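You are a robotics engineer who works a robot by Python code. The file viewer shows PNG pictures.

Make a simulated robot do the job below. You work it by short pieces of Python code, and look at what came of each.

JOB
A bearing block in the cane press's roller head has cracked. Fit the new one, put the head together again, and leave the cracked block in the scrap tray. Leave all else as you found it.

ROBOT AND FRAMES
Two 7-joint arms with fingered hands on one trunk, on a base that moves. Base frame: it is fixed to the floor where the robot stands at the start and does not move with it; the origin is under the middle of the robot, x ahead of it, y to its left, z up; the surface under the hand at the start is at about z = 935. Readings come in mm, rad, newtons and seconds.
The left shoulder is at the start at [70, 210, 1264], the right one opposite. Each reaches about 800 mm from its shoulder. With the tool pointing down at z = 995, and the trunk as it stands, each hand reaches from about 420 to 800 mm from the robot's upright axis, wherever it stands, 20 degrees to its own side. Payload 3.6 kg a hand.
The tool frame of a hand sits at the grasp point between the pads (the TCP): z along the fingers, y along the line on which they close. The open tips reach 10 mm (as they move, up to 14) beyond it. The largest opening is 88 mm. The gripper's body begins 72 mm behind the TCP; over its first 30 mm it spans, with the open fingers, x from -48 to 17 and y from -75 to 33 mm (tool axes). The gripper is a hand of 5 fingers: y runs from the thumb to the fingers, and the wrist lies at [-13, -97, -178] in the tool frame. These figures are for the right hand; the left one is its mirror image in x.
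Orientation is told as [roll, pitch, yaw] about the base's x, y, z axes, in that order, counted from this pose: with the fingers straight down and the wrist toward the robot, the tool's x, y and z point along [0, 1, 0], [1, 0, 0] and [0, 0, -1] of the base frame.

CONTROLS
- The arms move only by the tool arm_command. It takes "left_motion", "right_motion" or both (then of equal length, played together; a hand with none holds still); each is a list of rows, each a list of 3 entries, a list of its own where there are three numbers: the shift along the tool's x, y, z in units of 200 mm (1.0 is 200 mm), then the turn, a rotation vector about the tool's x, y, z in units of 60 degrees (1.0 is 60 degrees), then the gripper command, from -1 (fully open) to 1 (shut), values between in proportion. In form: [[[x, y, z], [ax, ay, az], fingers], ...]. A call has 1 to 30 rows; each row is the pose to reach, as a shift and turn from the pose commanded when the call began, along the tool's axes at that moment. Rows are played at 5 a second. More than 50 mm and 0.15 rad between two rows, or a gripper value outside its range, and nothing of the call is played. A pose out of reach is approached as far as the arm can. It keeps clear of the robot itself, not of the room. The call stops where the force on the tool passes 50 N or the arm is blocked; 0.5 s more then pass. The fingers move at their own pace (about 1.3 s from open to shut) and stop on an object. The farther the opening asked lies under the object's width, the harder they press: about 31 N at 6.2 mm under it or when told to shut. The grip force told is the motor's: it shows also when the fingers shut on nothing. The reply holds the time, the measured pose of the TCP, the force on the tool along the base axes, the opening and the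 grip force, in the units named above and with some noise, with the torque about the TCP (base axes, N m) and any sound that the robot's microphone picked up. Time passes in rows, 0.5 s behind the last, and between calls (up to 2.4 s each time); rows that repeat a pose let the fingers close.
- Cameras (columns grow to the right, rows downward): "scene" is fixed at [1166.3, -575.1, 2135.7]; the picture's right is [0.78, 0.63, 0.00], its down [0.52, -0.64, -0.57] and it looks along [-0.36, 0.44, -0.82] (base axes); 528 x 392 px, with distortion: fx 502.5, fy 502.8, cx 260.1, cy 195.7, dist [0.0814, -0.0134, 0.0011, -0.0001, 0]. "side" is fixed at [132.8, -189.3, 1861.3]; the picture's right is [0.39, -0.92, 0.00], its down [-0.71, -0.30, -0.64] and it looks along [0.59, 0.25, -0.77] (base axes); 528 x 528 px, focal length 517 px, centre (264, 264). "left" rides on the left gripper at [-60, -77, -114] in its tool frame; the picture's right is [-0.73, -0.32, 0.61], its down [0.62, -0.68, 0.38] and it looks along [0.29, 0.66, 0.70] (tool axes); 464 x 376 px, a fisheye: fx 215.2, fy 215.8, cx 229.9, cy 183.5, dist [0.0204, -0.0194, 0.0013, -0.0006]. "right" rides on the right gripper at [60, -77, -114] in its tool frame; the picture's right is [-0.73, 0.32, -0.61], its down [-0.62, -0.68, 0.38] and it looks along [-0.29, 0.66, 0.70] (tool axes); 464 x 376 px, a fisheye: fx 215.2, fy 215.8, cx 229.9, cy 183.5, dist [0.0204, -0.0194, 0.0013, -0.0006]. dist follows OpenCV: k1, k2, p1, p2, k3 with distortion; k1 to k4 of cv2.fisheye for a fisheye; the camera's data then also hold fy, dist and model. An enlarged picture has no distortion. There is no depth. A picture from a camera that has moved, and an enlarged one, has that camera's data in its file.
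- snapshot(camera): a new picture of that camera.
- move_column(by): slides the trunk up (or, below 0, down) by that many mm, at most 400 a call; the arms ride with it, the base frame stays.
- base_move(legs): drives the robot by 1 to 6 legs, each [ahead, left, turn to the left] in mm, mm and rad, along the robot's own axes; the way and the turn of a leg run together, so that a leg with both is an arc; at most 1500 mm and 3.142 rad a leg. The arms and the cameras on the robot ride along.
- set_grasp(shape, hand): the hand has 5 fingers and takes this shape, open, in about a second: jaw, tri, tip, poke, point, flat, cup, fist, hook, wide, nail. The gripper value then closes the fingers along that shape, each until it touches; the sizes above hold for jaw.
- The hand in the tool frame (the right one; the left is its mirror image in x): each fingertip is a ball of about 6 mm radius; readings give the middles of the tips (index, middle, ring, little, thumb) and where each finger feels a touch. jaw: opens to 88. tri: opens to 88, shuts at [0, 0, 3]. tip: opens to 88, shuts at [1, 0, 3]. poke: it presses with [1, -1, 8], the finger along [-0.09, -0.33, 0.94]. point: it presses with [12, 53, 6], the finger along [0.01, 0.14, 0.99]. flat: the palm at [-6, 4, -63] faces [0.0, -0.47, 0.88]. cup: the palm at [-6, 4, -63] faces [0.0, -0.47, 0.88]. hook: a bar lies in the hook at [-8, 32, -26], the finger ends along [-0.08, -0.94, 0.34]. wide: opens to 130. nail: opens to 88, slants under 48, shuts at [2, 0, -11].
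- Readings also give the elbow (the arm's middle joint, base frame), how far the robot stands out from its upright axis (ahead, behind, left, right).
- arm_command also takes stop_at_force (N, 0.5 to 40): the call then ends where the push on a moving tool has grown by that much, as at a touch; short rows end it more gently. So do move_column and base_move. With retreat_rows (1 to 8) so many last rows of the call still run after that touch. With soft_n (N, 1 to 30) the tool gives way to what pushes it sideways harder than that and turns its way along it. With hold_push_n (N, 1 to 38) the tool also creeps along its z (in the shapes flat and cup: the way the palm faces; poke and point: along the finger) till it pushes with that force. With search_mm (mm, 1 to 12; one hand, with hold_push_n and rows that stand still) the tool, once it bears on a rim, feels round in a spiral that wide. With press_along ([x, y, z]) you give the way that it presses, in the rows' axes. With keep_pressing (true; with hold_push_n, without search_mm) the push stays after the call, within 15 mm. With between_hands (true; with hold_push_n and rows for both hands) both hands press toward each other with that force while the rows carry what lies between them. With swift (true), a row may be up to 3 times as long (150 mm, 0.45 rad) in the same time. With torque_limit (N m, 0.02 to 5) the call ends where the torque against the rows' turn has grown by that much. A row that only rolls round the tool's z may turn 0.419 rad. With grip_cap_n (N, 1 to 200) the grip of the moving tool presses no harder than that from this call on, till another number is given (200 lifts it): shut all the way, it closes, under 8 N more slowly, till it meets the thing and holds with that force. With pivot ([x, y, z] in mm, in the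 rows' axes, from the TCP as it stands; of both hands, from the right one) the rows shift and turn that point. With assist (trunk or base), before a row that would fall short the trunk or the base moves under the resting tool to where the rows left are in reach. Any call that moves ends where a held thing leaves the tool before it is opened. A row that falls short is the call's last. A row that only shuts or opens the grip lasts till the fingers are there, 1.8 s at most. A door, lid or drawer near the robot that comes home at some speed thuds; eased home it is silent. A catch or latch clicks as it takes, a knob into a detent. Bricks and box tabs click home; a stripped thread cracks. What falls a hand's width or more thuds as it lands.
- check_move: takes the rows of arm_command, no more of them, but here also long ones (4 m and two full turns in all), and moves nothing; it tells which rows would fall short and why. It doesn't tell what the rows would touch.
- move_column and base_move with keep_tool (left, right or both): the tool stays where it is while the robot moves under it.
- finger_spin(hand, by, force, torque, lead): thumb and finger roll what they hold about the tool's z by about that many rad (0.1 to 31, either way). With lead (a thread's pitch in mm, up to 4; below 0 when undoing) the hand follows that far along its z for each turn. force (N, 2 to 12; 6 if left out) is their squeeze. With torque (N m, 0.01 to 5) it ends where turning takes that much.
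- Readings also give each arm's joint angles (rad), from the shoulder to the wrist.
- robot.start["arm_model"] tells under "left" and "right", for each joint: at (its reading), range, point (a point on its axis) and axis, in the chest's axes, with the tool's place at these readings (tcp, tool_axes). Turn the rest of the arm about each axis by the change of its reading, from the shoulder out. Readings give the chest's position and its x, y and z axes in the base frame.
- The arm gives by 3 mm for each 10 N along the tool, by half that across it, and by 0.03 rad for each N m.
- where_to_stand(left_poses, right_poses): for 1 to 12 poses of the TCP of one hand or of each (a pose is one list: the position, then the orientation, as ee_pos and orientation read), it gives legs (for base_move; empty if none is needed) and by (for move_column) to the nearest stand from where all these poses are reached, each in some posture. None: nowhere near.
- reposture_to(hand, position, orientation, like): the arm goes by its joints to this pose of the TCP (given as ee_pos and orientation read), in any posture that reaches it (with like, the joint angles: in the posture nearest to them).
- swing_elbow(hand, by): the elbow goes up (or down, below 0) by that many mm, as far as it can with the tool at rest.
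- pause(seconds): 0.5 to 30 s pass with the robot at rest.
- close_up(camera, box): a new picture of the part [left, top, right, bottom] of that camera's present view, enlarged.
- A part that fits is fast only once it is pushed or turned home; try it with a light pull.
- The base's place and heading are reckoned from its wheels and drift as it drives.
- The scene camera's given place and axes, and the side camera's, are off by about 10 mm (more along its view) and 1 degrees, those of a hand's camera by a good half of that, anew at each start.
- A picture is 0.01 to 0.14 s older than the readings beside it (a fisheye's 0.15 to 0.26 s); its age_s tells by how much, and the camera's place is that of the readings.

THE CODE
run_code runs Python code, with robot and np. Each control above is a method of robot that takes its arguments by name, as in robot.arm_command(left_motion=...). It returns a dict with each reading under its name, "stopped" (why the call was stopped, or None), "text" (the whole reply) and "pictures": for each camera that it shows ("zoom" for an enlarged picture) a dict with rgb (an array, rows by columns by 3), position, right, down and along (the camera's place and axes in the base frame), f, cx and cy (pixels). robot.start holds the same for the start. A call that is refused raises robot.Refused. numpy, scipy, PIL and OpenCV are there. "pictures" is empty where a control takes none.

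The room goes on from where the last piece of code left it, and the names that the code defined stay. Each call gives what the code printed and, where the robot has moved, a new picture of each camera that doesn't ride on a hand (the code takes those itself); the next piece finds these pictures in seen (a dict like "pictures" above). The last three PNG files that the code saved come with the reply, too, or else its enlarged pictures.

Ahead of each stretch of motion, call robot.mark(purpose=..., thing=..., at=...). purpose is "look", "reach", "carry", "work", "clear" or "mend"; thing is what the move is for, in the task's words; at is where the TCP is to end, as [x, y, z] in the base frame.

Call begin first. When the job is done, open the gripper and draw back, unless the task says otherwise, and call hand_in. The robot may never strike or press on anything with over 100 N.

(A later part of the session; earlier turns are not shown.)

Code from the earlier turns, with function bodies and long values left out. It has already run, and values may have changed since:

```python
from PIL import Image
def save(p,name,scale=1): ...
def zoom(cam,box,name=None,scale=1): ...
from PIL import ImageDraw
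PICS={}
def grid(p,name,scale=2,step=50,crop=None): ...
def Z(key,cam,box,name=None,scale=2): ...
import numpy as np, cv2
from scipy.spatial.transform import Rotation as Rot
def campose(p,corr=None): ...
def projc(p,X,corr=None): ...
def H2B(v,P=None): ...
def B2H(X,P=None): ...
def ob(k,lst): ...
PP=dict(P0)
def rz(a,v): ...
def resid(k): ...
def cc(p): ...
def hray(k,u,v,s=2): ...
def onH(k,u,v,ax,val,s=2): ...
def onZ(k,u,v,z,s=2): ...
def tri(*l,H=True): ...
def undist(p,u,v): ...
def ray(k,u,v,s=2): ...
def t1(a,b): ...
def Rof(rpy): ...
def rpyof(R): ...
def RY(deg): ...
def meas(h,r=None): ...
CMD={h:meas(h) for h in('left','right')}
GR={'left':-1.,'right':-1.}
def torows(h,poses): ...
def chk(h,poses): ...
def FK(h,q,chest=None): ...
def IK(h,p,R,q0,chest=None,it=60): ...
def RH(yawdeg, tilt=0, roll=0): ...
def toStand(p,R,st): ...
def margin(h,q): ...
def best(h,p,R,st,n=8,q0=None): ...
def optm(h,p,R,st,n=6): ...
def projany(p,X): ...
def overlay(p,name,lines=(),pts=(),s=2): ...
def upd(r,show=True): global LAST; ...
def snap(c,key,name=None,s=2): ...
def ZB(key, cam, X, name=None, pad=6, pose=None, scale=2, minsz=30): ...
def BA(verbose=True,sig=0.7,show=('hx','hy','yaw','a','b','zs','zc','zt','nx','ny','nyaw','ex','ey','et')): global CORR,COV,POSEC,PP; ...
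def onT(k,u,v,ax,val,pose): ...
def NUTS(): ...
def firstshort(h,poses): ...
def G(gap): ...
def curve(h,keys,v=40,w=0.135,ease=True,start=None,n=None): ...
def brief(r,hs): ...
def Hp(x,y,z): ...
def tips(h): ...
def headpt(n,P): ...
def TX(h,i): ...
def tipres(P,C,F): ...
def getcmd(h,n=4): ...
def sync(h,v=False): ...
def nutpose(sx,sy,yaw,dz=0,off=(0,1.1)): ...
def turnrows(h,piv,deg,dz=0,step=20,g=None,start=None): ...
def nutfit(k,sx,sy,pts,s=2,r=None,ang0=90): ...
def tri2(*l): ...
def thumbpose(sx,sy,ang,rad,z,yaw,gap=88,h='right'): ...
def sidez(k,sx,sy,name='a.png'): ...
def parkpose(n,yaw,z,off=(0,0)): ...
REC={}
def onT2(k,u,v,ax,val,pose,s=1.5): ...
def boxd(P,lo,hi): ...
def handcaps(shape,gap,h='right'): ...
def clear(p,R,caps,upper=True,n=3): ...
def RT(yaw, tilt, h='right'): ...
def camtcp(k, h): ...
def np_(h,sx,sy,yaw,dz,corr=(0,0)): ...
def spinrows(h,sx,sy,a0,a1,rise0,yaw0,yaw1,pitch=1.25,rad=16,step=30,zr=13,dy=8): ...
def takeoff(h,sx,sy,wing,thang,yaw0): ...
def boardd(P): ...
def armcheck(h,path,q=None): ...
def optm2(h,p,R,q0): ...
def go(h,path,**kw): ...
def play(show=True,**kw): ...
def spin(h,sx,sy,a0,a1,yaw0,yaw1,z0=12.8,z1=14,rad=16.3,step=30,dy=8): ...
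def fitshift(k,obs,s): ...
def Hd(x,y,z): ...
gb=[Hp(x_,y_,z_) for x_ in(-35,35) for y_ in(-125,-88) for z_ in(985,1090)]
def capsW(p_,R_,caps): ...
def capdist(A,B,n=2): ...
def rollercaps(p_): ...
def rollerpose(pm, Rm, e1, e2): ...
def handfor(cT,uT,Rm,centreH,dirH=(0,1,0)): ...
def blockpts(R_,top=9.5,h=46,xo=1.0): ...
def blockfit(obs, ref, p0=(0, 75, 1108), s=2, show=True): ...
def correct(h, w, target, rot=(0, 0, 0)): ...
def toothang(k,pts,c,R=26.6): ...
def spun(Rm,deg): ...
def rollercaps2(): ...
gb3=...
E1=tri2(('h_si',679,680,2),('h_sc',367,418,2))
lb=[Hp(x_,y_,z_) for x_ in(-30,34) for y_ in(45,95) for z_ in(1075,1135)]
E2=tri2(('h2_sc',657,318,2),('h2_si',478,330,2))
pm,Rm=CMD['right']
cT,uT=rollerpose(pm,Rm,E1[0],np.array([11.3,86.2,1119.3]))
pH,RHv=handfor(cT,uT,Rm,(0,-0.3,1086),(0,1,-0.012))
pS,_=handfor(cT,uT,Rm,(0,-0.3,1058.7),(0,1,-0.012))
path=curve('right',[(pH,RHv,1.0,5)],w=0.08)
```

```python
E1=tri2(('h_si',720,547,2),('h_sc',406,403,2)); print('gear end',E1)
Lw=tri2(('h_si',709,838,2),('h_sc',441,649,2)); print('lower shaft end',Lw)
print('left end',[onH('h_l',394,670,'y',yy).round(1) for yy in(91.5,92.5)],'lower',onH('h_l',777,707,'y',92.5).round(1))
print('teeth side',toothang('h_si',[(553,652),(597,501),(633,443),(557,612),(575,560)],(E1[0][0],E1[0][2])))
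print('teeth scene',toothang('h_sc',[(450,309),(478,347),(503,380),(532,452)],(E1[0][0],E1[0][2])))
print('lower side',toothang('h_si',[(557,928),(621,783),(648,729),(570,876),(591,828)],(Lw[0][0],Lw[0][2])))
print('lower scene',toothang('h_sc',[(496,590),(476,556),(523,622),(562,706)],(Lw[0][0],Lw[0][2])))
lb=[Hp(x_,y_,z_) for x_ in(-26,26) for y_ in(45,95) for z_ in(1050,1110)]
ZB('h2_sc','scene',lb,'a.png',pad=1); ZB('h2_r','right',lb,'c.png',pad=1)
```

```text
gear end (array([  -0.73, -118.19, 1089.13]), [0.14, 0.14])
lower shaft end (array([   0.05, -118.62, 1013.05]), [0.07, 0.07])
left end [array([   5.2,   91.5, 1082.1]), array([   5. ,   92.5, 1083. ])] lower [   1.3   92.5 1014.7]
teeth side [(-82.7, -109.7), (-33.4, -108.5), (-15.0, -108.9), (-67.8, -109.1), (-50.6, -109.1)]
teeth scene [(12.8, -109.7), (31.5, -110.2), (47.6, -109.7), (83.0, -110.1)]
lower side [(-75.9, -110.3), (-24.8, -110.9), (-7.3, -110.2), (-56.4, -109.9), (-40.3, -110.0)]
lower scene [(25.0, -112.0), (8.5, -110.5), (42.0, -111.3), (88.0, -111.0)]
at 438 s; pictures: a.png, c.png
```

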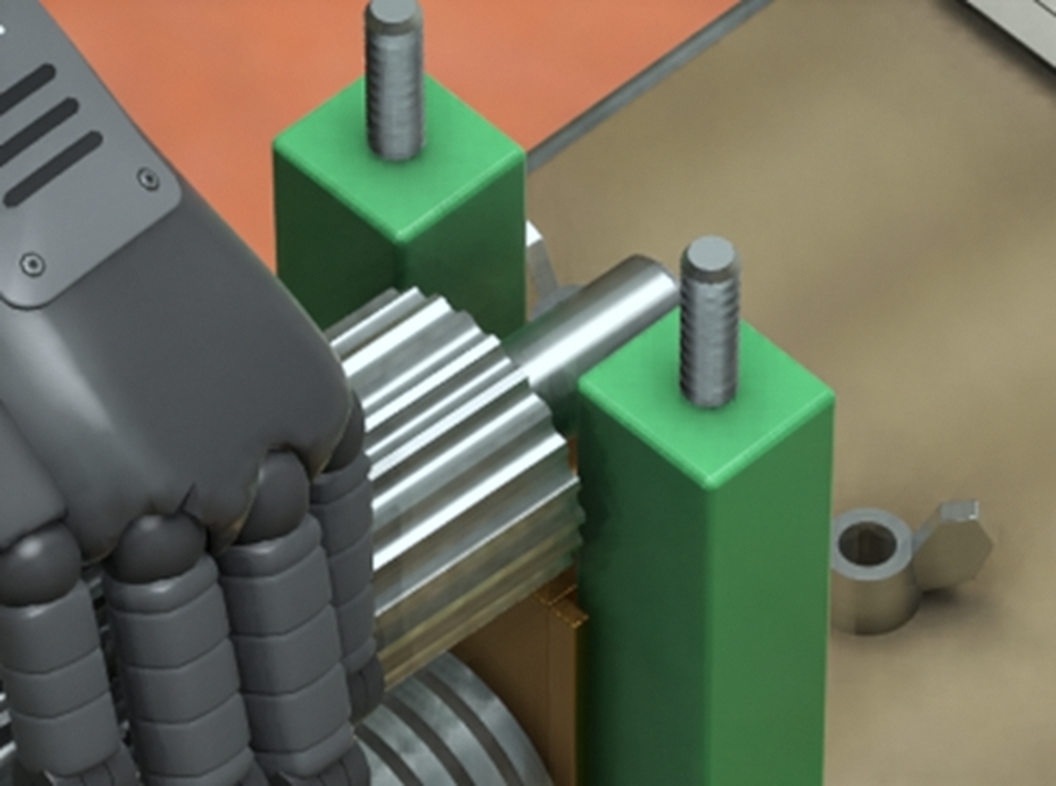

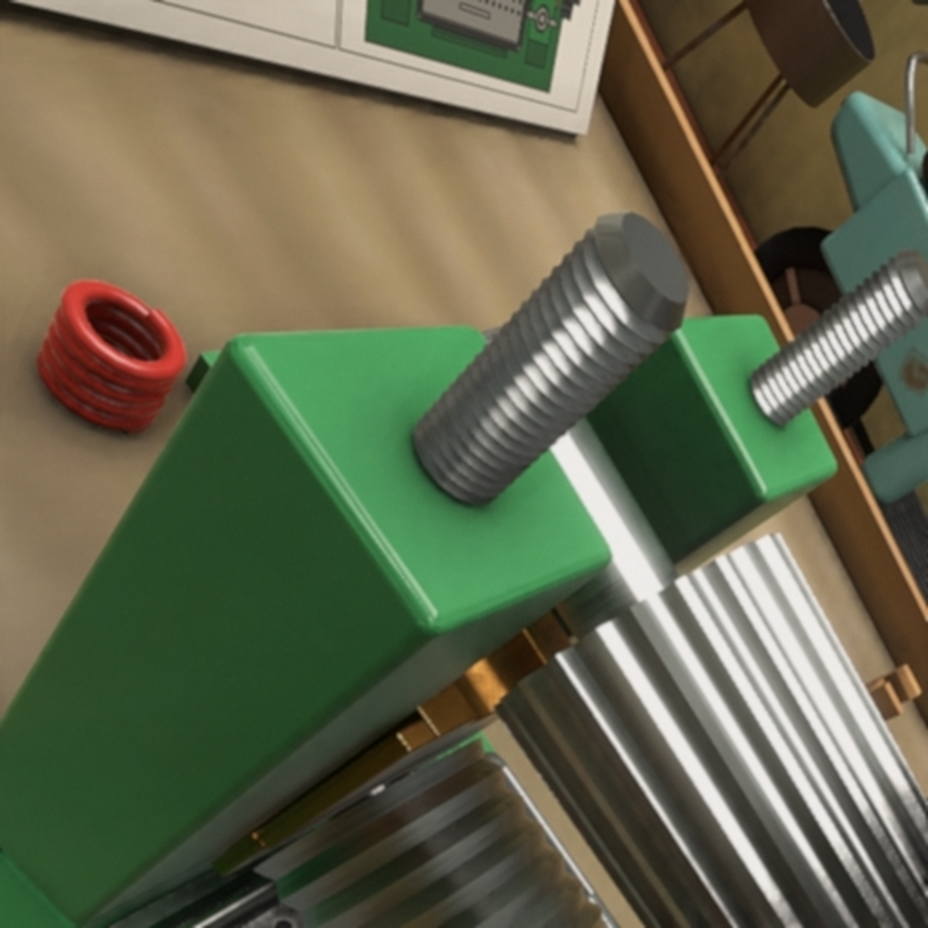

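```python
def unroll(k,c,yface,R=26.4,a0=-95,a1=95):
    A=np.radians(np.arange(a0,a1,.125)); Y=np.arange(-4,18,.25)
    X=np.stack([np.stack([c[0]+R*np.sin(A),np.full_like(A,yface+y_),c[1]+R*np.cos(A)],1) for y_ in Y]).reshape(-1,3)
    Rh=Rot.from_euler('z',PP['yaw']).as_matrix(); uv=projany(PICS[k],X@Rh.T+Hp(0,0,0)).reshape(len(Y),len(A),2).astype(np.float32)
    im=cv2.remap(np.asarray(PICS[k]['rgb']).astype(np.uint8),uv[...,0],uv[...,1],cv2.INTER_CUBIC)
    return (255*(im/255.)**.6).astype(np.uint8)
e_=E1[0]; l_=Lw[0]
rows=[unroll('gear0_side',(0.06,1058.7),-110.8),unroll('h_si',(e_[0]+.3,e_[2]-.4),e_[1]+8.4),unroll('h_si',(l_[0],l_[2]),l_[1]+8.4),unroll('gear0_scene',(0.06,1058.7),-110.8),unroll('h_sc',(e_[0]+.3,e_[2]-.4),e_[1]+8.4),unroll('h_sc',(l_[0],l_[2]),l_[1]+8.4)]
im=Image.fromarray(np.vstack([np.vstack([r_,np.zeros((6,r_.shape[1],3),np.uint8)]) for r_ in rows])); d=ImageDraw.Draw(im)
for a_ in range(-90,91,18): d.line([((a_+95)*8,0),((a_+95)*8,im.height)],fill='red')
im.save('a.png')
for k,pts,yy in (('gear0_side',[(572,551),(637,436)],-118.5),('h_si',[(683,599),(745,487)],-117.5),('h_si',[(672,889),(729,780)],-118)):
    P_=[onH(k,u,v,'y',yy) for u,v in pts]; d_=P_[1]-P_[0]; print(k,np.degrees(np.arctan2(d_[0],d_[2])).round(1),np.linalg.norm(d_).round(1))
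```

```text
gear0_side 67.8 16.2
h_si 65.4 16.3
h_si 60.4 16.6
at 438 s; pictures: a.png
```

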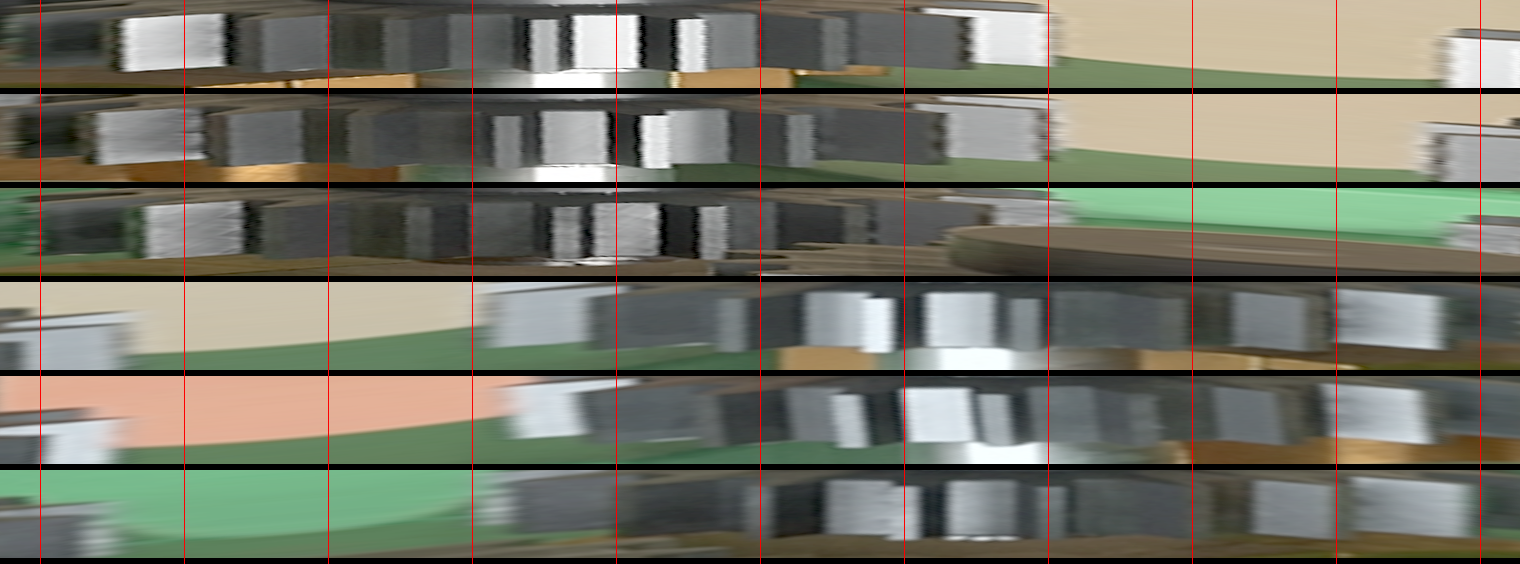

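```python
pm,Rm=CMD['right']
cT,uT=rollerpose(pm,Rm,E1[0],np.array([3.6,93.6,1082.6])); print(cT,uT)
pS,RSr=handfor(cT,uT,spun(Rm,4.0),(0,-0.2,1058.7),(0,1,0)); print(B2H(pS),np.degrees(rpyof(Rot.from_euler('z',-PP['yaw']).as_matrix()@RSr)).round(1))
path=[(pS+[0,0,dz],RSr,1.0) for dz in (26.5,24.5,21,16,11,7,4,2)]
r=go('right',path,grip_cap_n=200,stop_at_force=4); sync('right',True); tips('right')
ZB('h_si','side',gb3,'a.png',pad=1); ZB('h_sc','scene',gb3,'b.png',pad=1)
ZB('h_l','left',[Hp(x_,y_,z_) for x_ in(-28,28) for y_ in(50,95) for z_ in(1035,1100)],'c.png',pad=1)
```

```text
[ 11.63   4.27 -18.61] [ 0.95  0.22 -0.2 ]
[  -1.42  -16.02 1042.96] [-11.6   1.9  12.5]
t440.2 right H=[  -0.6  -13.9 1045.9] cmdH=[  -1.4  -16.  1045. ] rpyH=[-11.6   2.   12.5] F_H=[ -0.4   0.4 -15.8] T_H=[ 0.02  0.01 -0.06] gap=24.5 gf=30.9 stopped=None
   > right_touch: [[4.9, 24.4, -13.5], [-9.5, 15.8, -0.2], [-23.1, 15.4, -0.8], [-35.2, 15.0, -9.8], [3.2, -19.1, -7.3]]
   > right joints allow a turn about the tool's z of: [0.524, -2.269]
sync right cmd-est [  -1.2  -16.  1044.9] mine [  -1.4  -16.  1045. ] meas [  -0.6  -13.9 1045.9]
right [[3.4, 18.9, 1.4], [-8.5, 17.4, 1.6], [-22.9, 18.7, -0.4], [-36.5, 18.3, -11.1], [3.8, -19.6, 0.6]] q [1.48, -0.073, -1.957, 1.662, 0.812, -1.424, 1.653]
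at 440 s; pictures: scene, side, a.png, b.png, c.png
```

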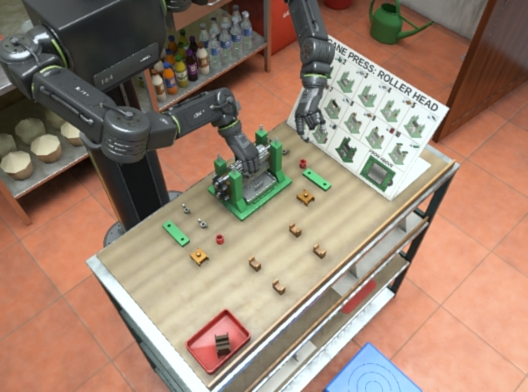

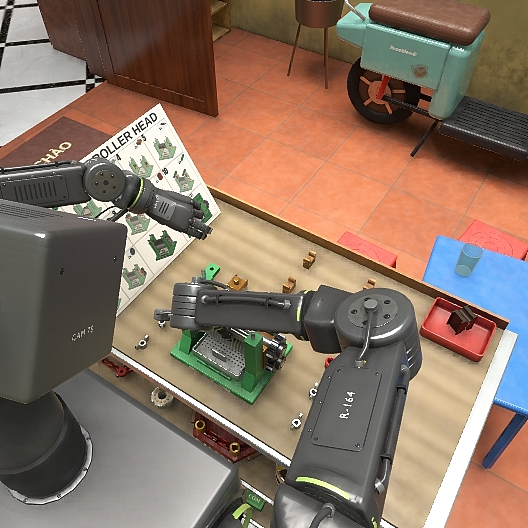

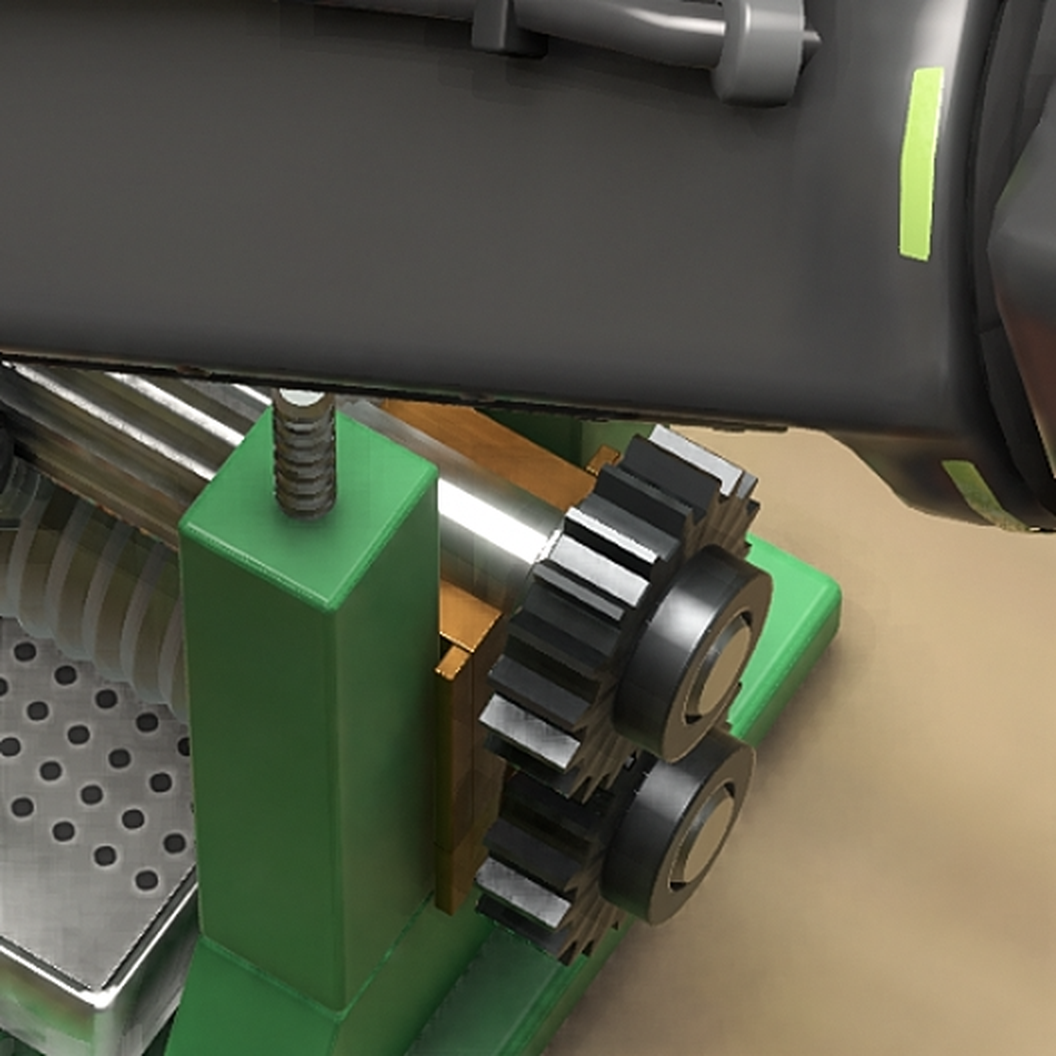

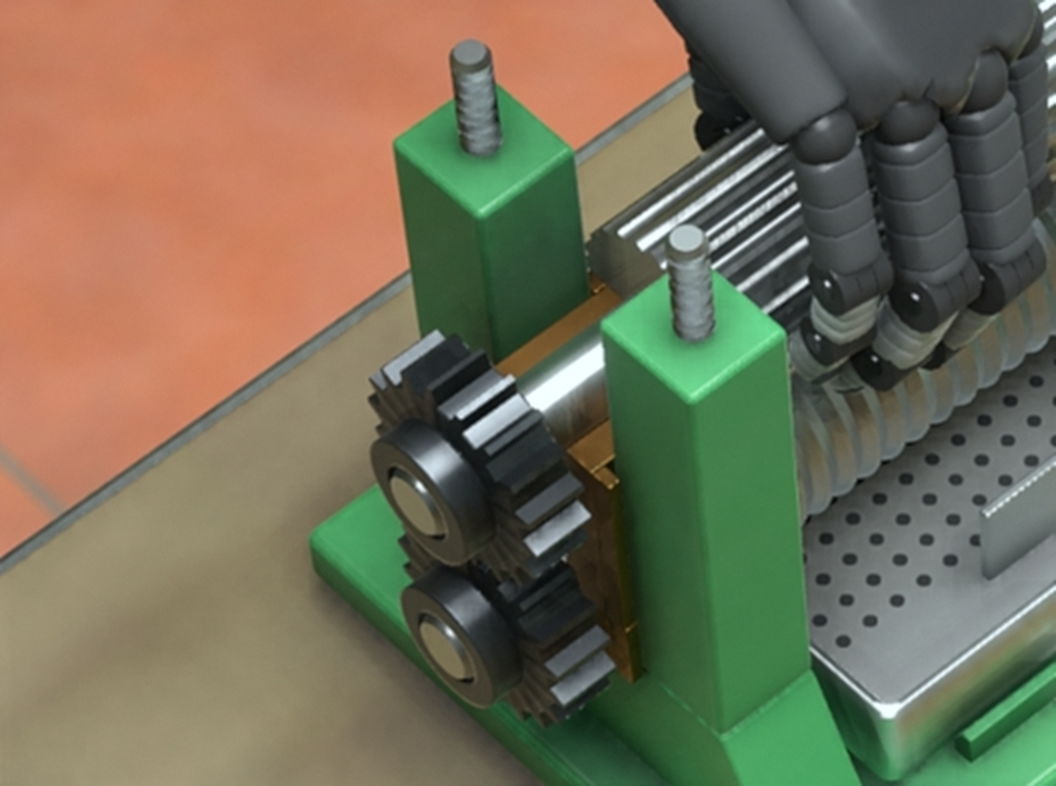

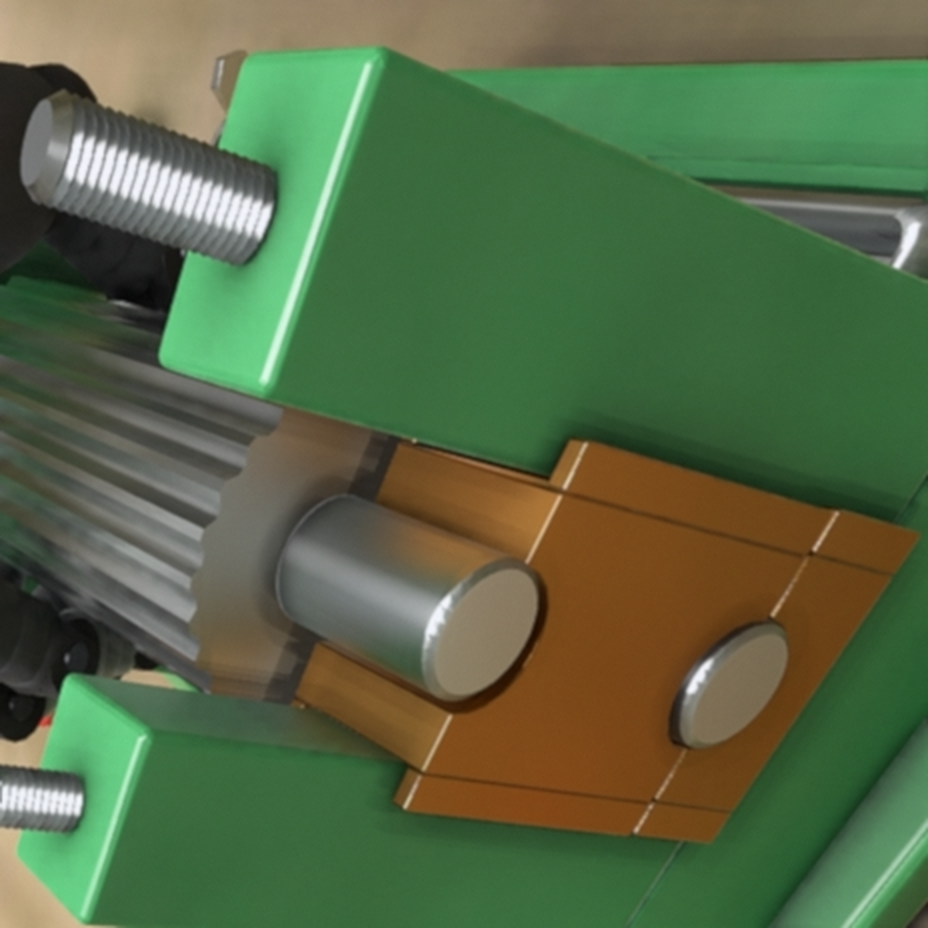

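```python
pm,Rm=CMD['right']
r=play(right=[(pm+Hd(0,0.6,dz),RSr,1.0) for dz in (-1.5,-3,-4.2)],grip_cap_n=200,stop_at_force=13); sync('right',True)
robot.mark(purpose='clear',thing='upper roller',at=list(map(float,Hp(10,-30,1150))))
pm,Rm=CMD['right']
r=play(right=[(pm+[0,0,1],RSr,G(64))]*3,grip_cap_n=200); tips('right')
if r['right_finger_gap']>58:
    path=curve('right',[(pm+Hd(0,1,45),RSr,G(64),16),(Hp(8,-22,1155),RH(12,0,-8),G(64),28),(Hp(40,-150,1165),RT(45,8,'right'),G(64),32)])
    wc=min(clear(p_,R_,handcaps('jaw',64,'right'),upper=True,n=1)[0][::-1] for p_,R_,g_ in path); print(len(path),wc,firstshort('right',path))
    if wc[0]>1: r=go('right',path,grip_cap_n=200)
ZB('gear2_side','side',gb,'a.png',pad=2); ZB('gear2_scene','scene',gb,'b.png',pad=2)
ZB('h_l','left',[Hp(x_,y_,z_) for x_ in(-28,28) for y_ in(50,95) for z_ in(1035,1100)],'c.png',pad=1)
```

```text
t441.0 right H=[  -0.4  -14.9 1044.3] cmdH=[  -1.2  -15.4 1040.7] rpyH=[-11.6   2.   12.5] F_H=[  1.5  -0.1 -11.8] T_H=[ 0.01  0.02 -0.01] gap=24.5 gf=30.9 stopped=None
   > right_touch: [[5.2, 23.8, -12.3], [-9.0, 15.0, -0.3], [-23.4, 14.7, -1.1], [-35.2, 15.0, -9.6], [3.5, -18.7, -7.1]]
   > right joints allow a turn about the tool's z of: [0.524, -2.269]
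sync right cmd-est [  -1.2  -15.1 1040.9] mine [  -1.2  -15.4 1040.7] meas [  -0.4  -14.9 1044.3]
t442.6 right H=[  -2.1  -14.4 1043.1] cmdH=[  -1.2  -15.1 1041.9] rpyH=[-11.6   1.9  12.5] F_H=[ 0.5 -0.3  0.4] T_H=[ 0.    0.   -0.02] gap=62.9 gf=0.1 stopped=None
   > left_mean force: [-0.17, 0.02, 0.09]
   > right_mean force: [0.38, 0.04, -0.54]
   > right joints allow a turn about the tool's z of: [0.524, -2.269]
right [[4.6, 38.3, 3.2], [-10.0, 36.5, 3.1], [-23.2, 37.5, 0.8], [-35.4, 38.2, -10.6], [-0.1, -39.1, 2.1]] q [1.471, -0.075, -1.96, 1.651, 0.805, -1.417, 1.649]
15 (5.4, 'index-roller') (None, 'ok')
t446.3 right H=[  41.4 -149.7 1166.2] cmdH=[  40. -150. 1165.] rpyH=[-8.  -0.3 45. ] F_H=[-0.1 -0.3  0.4] T_H=[ 0.02  0.   -0.03] gap=62.9 gf=0.1 stopped=None
   > right joints allow a turn about the tool's z of: [2.269, -0.349]
at 446 s; pictures: scene, side, a.png, b.png, c.png
```

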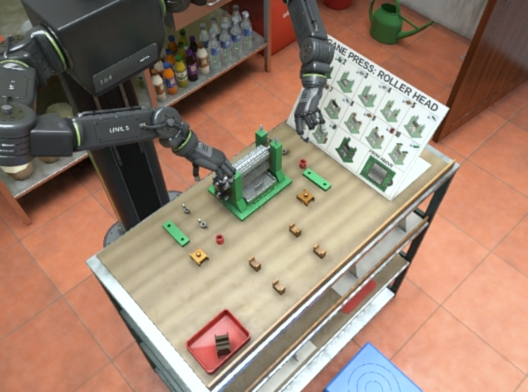

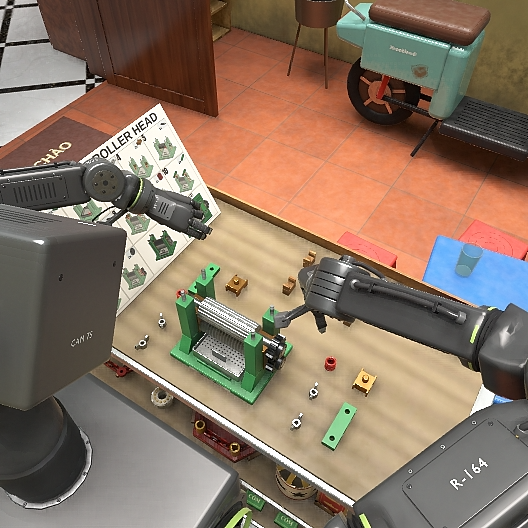

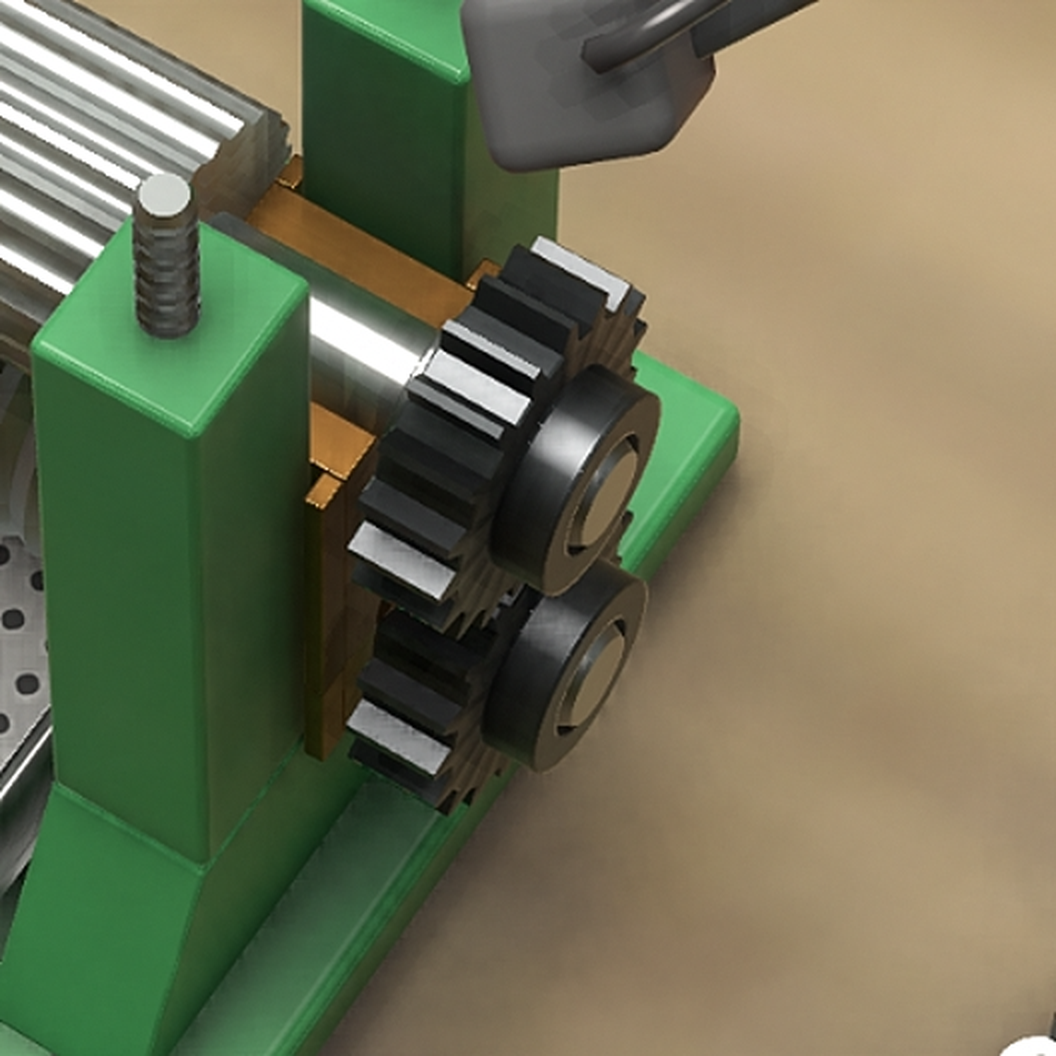

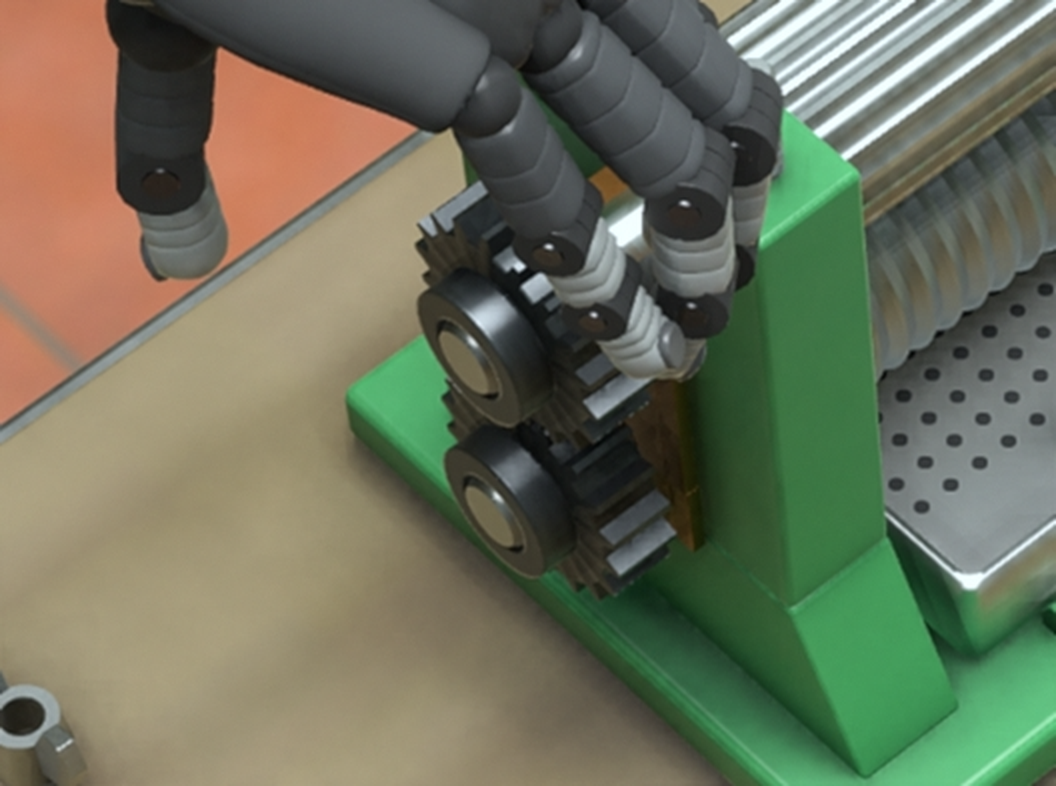

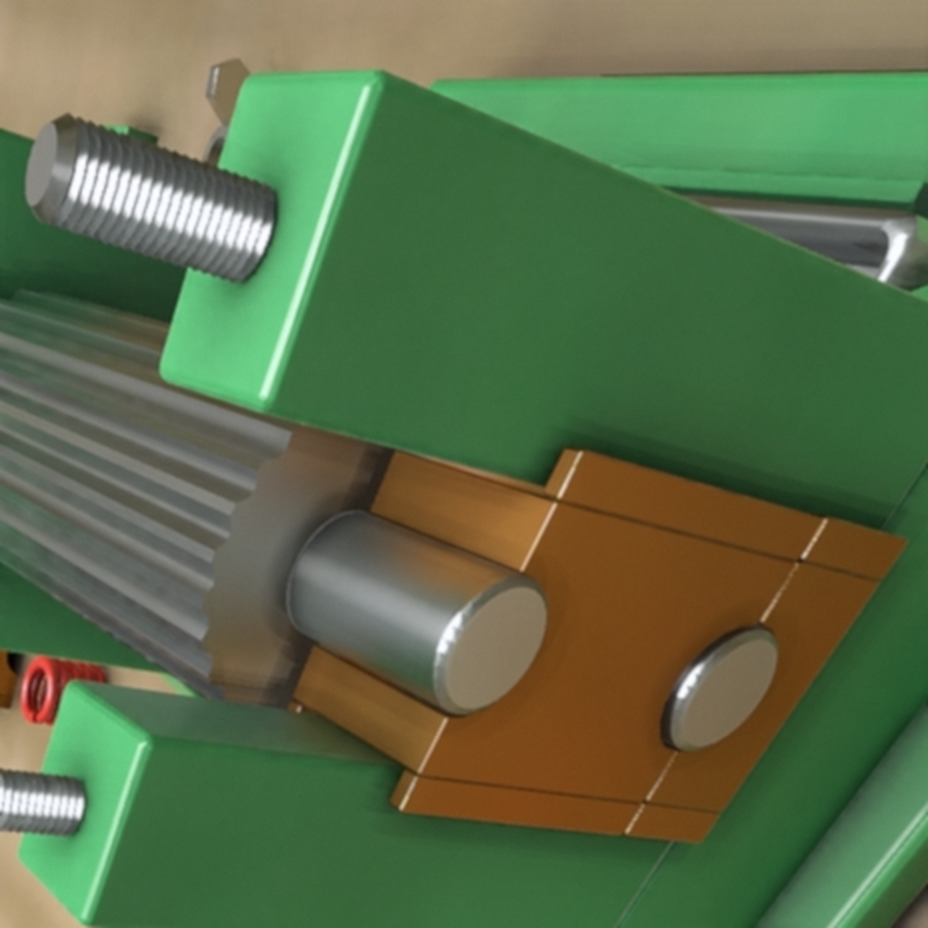

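```python
snap('side','side_n'); snap('scene','scene_n')
def two(key,cH,half,z0,z1,pad=1):
    bb=[Hp(cH[0]+x_,cH[1]+y_,z_) for x_ in(-half,half) for y_ in(-half,half) for z_ in(z0,z1)]
    A_=ZB(key+'_sc','scene',bb,None,pad=pad); B_=ZB(key+'_si','side',bb,None,pad=pad); return A_,B_
def sheet(keys,name,cols=2):
    ims=[Image.fromarray(np.asarray(PICS[k]['rgb']).astype(np.uint8)) for k in keys]
    W=max(i.width for i in ims); H=max(i.height for i in ims); rows=(len(ims)+cols-1)//cols
    S=Image.new('RGB',(W*cols,H*rows))
    for i,im in enumerate(ims): S.paste(im,((i%cols)*W,(i//cols)*H))
    S=S.resize((S.width*3//2,S.height*3//2),Image.LANCZOS); S.save(name); print('cell',W*1.5,H*1.5)
two('tL',(140,85),24,943,975); two('tR',(80,-258),24,943,975)
sheet(['tL_sc','tL_si','tR_sc','tR_si'],'a.png')
tips('right'); tips('left')
```

```text
cell 792.0 792.0
right [[4.6, 38.3, 3.2], [-10.0, 36.5, 3.1], [-23.2, 37.5, 0.8], [-35.1, 35.9, -10.8], [-0.1, -39.1, 2.1]] q [1.902, 0.559, -2.044, 2.059, 1.035, -0.808, 0.946]
left [[-6.4, 27.2, 3.0], [7.0, 28.3, 4.0], [21.6, -5.9, -46.1], [29.4, -7.3, -52.5], [-0.3, -29.2, 3.4]] q [1.3, 1.283, -1.51, 1.827, 1.908, -0.581, -1.515]
at 446 s; pictures: a.png
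```

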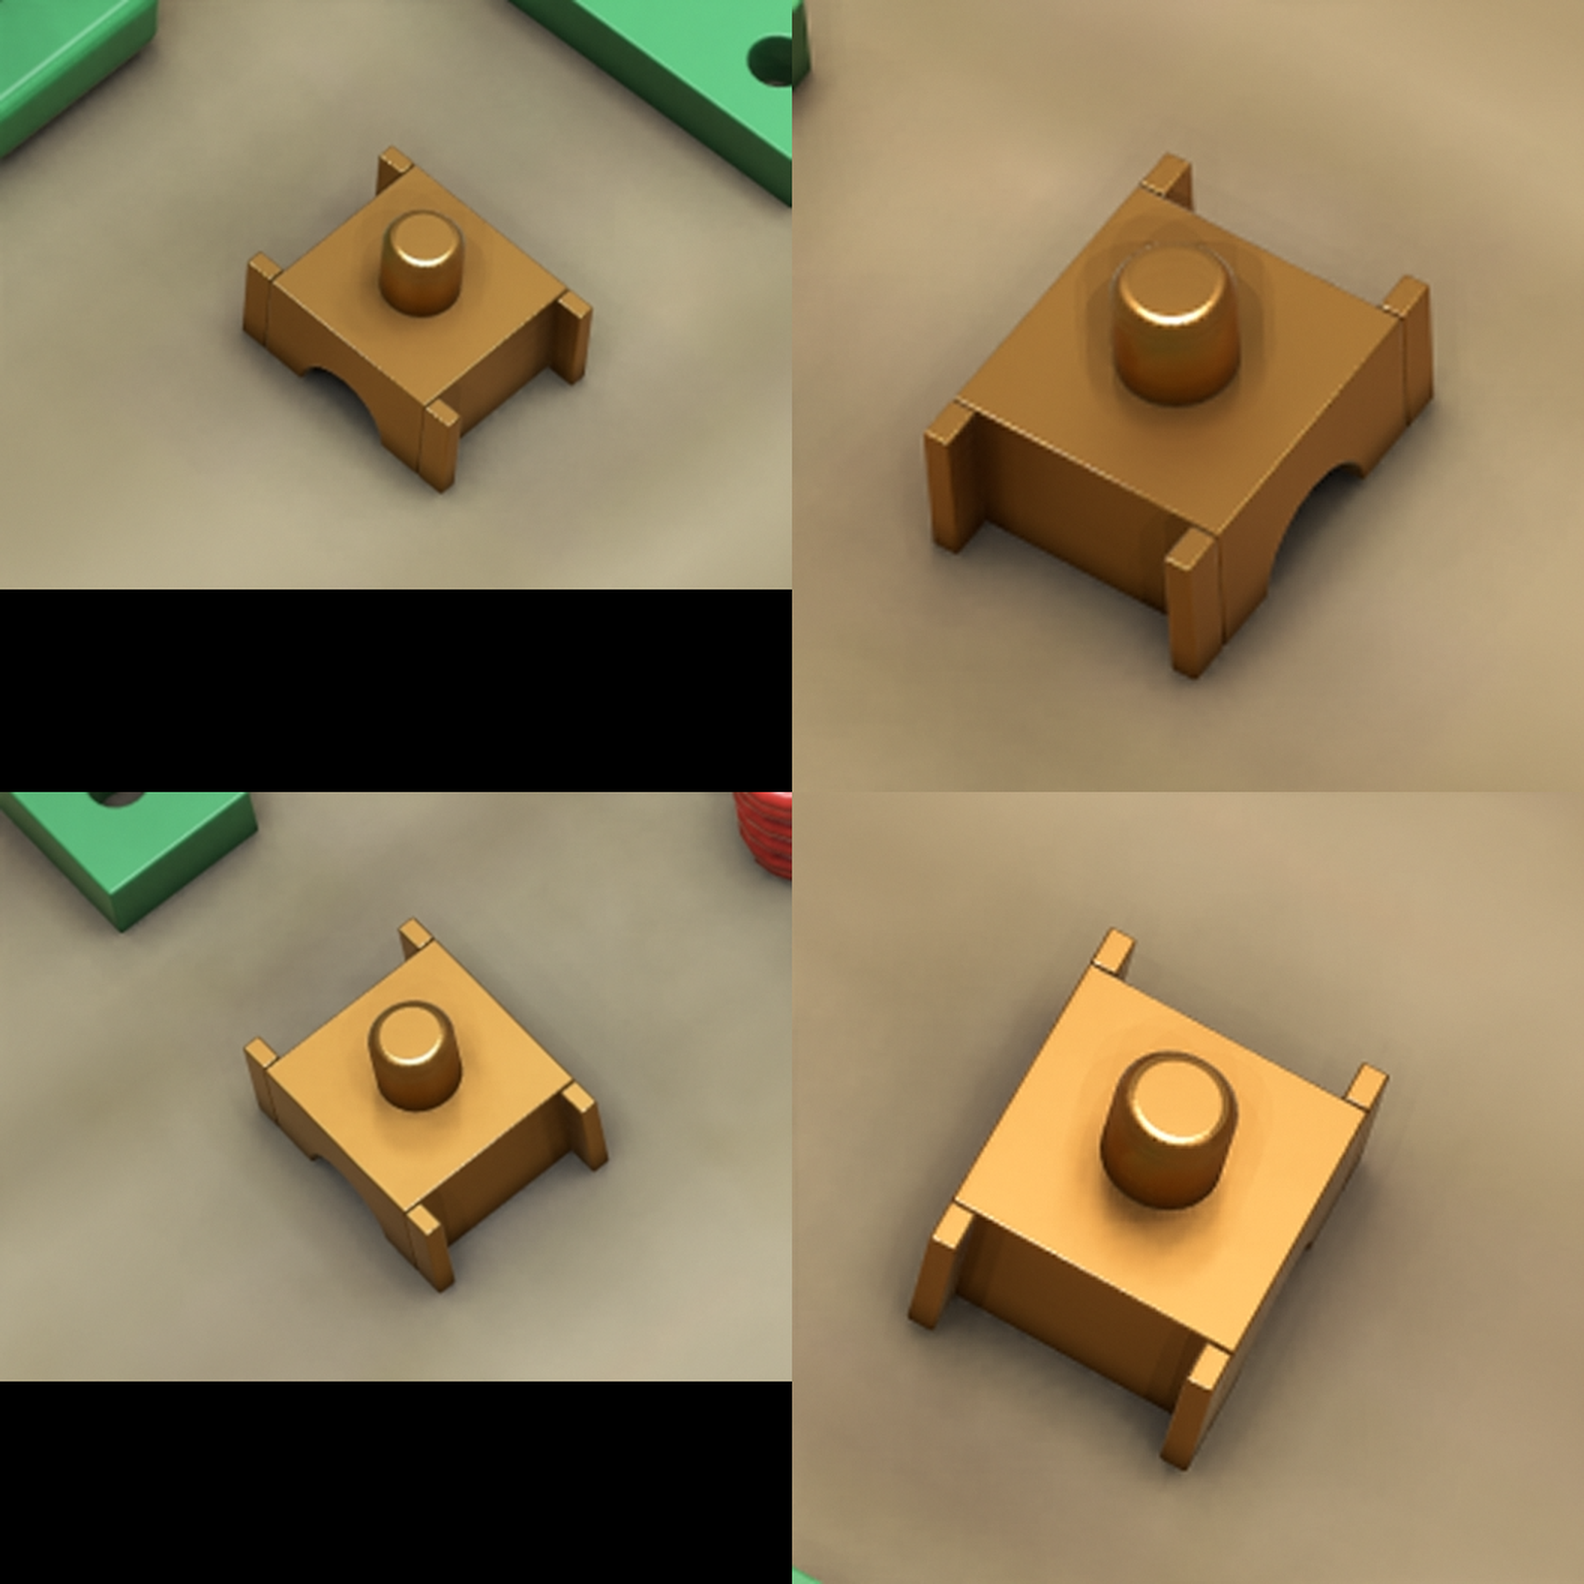

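```python
def t2(key,a_,b_,row=0):
    return tri2((key+'_sc',a_[0],a_[1]-792*row,1.5),(key+'_si',b_[0]-792,b_[1]-792*row,1.5))
def rep(key,sp,cs,row):
    S_=t2(key,*sp,row); C_=np.array([t2(key,*c_,row)[0] for c_ in cs])
    dx=C_[1]-C_[0]+C_[2]-C_[3]; dy=C_[3]-C_[0]+C_[2]-C_[1]
    print(key,'spigot',S_,'corners',C_.mean(0).round(2),'yaw',np.degrees(np.arctan2(dx[1],dx[0])).round(1),(np.degrees(np.arctan2(dy[1],dy[0]))-90).round(1),'size',(np.linalg.norm(dx)/2).round(1),(np.linalg.norm(dy)/2).round(1)); return S_[0],C_
# corners: near-right, far-right, far-left, near-left
sL,CL=rep('tL',((422,238),(1172,283)),[((249,263),(1186,571)),((445,424),(1428,285)),((592,309),(1169,153)),((392,146),(924,433))],0)
sR,CR=rep('tR',((410,1032),(1177,1096)),[((244,1046),(1209,1391)),((428,1236),(1389,1076)),((594,1100),(1113,927)),((413,917),(933,1237))],1)
print([ (k,np.degrees(rpyof(Rot.from_euler('z',-PP['yaw']).as_matrix()@REC[k][1])).round(1)) for k in REC])
```

```text
tL spigot (array([141.81,  86.7 , 973.1 ]), [0.28, 0.28]) corners [141.97  86.88 960.98] yaw -0.3 -0.1 size 41.4 31.1
tR spigot (array([  81.12, -255.05,  973.01]), [0.01, 0.01]) corners [  81.08 -255.21  960.73] yaw -0.1 0.1 size 41.6 30.9
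[('capR', array([ 0.1,  0.2, 89.9])), ('sprR_seat', array([-13. ,   0. ,  90.2])), ('sprR', array([-13.1,  -0.1,  90.2])), ('blkR_seat', array([-27. ,   0. ,  90.2])), ('blkR', array([-27. ,  -0.1,  90.1])), ('capL', array([  0.1,   0.1, -89.9])), ('sprL_seat', array([ 13.,   0., -90.])), ('sprL', array([ 13.,   0., -90.])), ('blkL_seat', array([ 27.,   0., -90.])), ('blkL', array([ 27.1,  -0.2, -90.1])), ('roller_seat', array([ 0.2,  4. , -0.3]))]
at 446 s; pictures: none, as the robot has not moved
```

```python
pL=Hp(141.0,85.9,970.5); RL=RT(-90,27,'left'); pR=Hp(80.0,-257.0,970.8); RR=RT(90,27,'right')
robot.mark(purpose='reach',thing='top blocks',at=list(map(float,pR)))
for h in('right','left'):
    r=robot.set_grasp(shape='tip',hand=h); upd(r,False); GR[h]=-1
sync('left'); sync('right')
pl=curve('left',[(Hp(132,100,1060),RT(-90,30,'left'),G(50),22),(pL+[0,0,28],RL,G(34),18),(pL+[0,0,6],RL,G(34),12)])
pr=curve('right',[(Hp(68,-228,1090),RT(75,20,'right'),G(55),28),(pR+[0,0,32],RR,G(34),24),(pR+[0,0,6],RR,G(34),12)])
wl=min(clear(p_,R_,handcaps('tip',(1-g_)*44,'left'),n=1)[0][::-1] for p_,R_,g_ in pl); wr=min(clear(p_,R_,handcaps('tip',(1-g_)*44,'right'),n=1)[0][::-1] for p_,R_,g_ in pr)
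print(len(pl),len(pr),firstshort('left',pl),firstshort('right',pr),wl,wr,armcheck('left',pl),armcheck('right',pr))
if min(wl[0],wr[0])>8 and firstshort('left',pl)[0] is None and firstshort('right',pr)[0] is None:
    r=play(left=pl,right=pr,grip_cap_n=200); sync('left',True); sync('right',True)
    r=play(left=[(pL+[0,0,2],RL,G(34)),(pL,RL,G(34))],right=[(pR+[0,0,2],RR,G(34)),(pR,RR,G(34))],grip_cap_n=200)
    snap('side','side_n'); snap('scene','scene_n')
    two('tL',(140,85),24,943,985); two('tR',(80,-258),24,943,985); sheet(['tL_sc','tL_si','tR_sc','tR_si'],'a.png')
```

```text
11 12 (None, 'ok') (None, 'ok') (23.9, 'index-table') (24.2, 'index-table') board 90 cam 107 head 50 margin 0.73 err 0.000 board 566 cam 514 head 179 margin 0.09 err 0.001
t452.1 left H=[141.6  86.8 976.7] cmdH=[141.   85.9 976.5] rpyH=[ 27.3  -0.1 -90.3] F_H=[-0.4  0.7  0.3] T_H=[-0.01  0.03 -0.01] gap=32.0 gf=0.0 stopped=None
t452.1 right H=[  80.8 -257.3  977.2] cmdH=[  80.  -257.   976.8] rpyH=[-26.9   0.1  90. ] F_H=[0.3 0.4 0.3] T_H=[0.01 0.02 0.03] gap=30.5 gf=0.1 stopped=None
   > left joints allow a turn about the tool's z of: [2.967, -0.524]
   > right joints allow a turn about the tool's z of: [0.0, -3.491]
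sync left cmd-est [141.6  85.8 976.7] mine [141.   85.9 976.5] meas [141.6  86.8 976.7]
sync right cmd-est [  79.9 -257.5  976.5] mine [  80.  -257.   976.8] meas [  80.8 -257.3  977.2]
t452.9 left H=[142.2  86.1 969.6] cmdH=[141.   85.9 970.5] rpyH=[ 26.8   0.3 -89.8] F_H=[0.3 0.6 0.2] T_H=[ 0.03  0.01 -0.01] gap=32.0 gf=0.0 stopped=None
t452.9 right H=[  80.4 -256.1  970.4] cmdH=[  80.  -257.   970.8] rpyH=[-26.8   0.1  90. ] F_H=[-0.   0.2  0.6] T_H=[0.02 0.01 0.01] gap=30.5 gf=0.0 stopped=None
   > left joints allow a turn about the tool's z of: [2.967, -0.524]
   > right joints allow a turn about the tool's z of: [0.0, -3.491]
cell 792.0 792.0
at 453 s; pictures: scene, side, a.png
```

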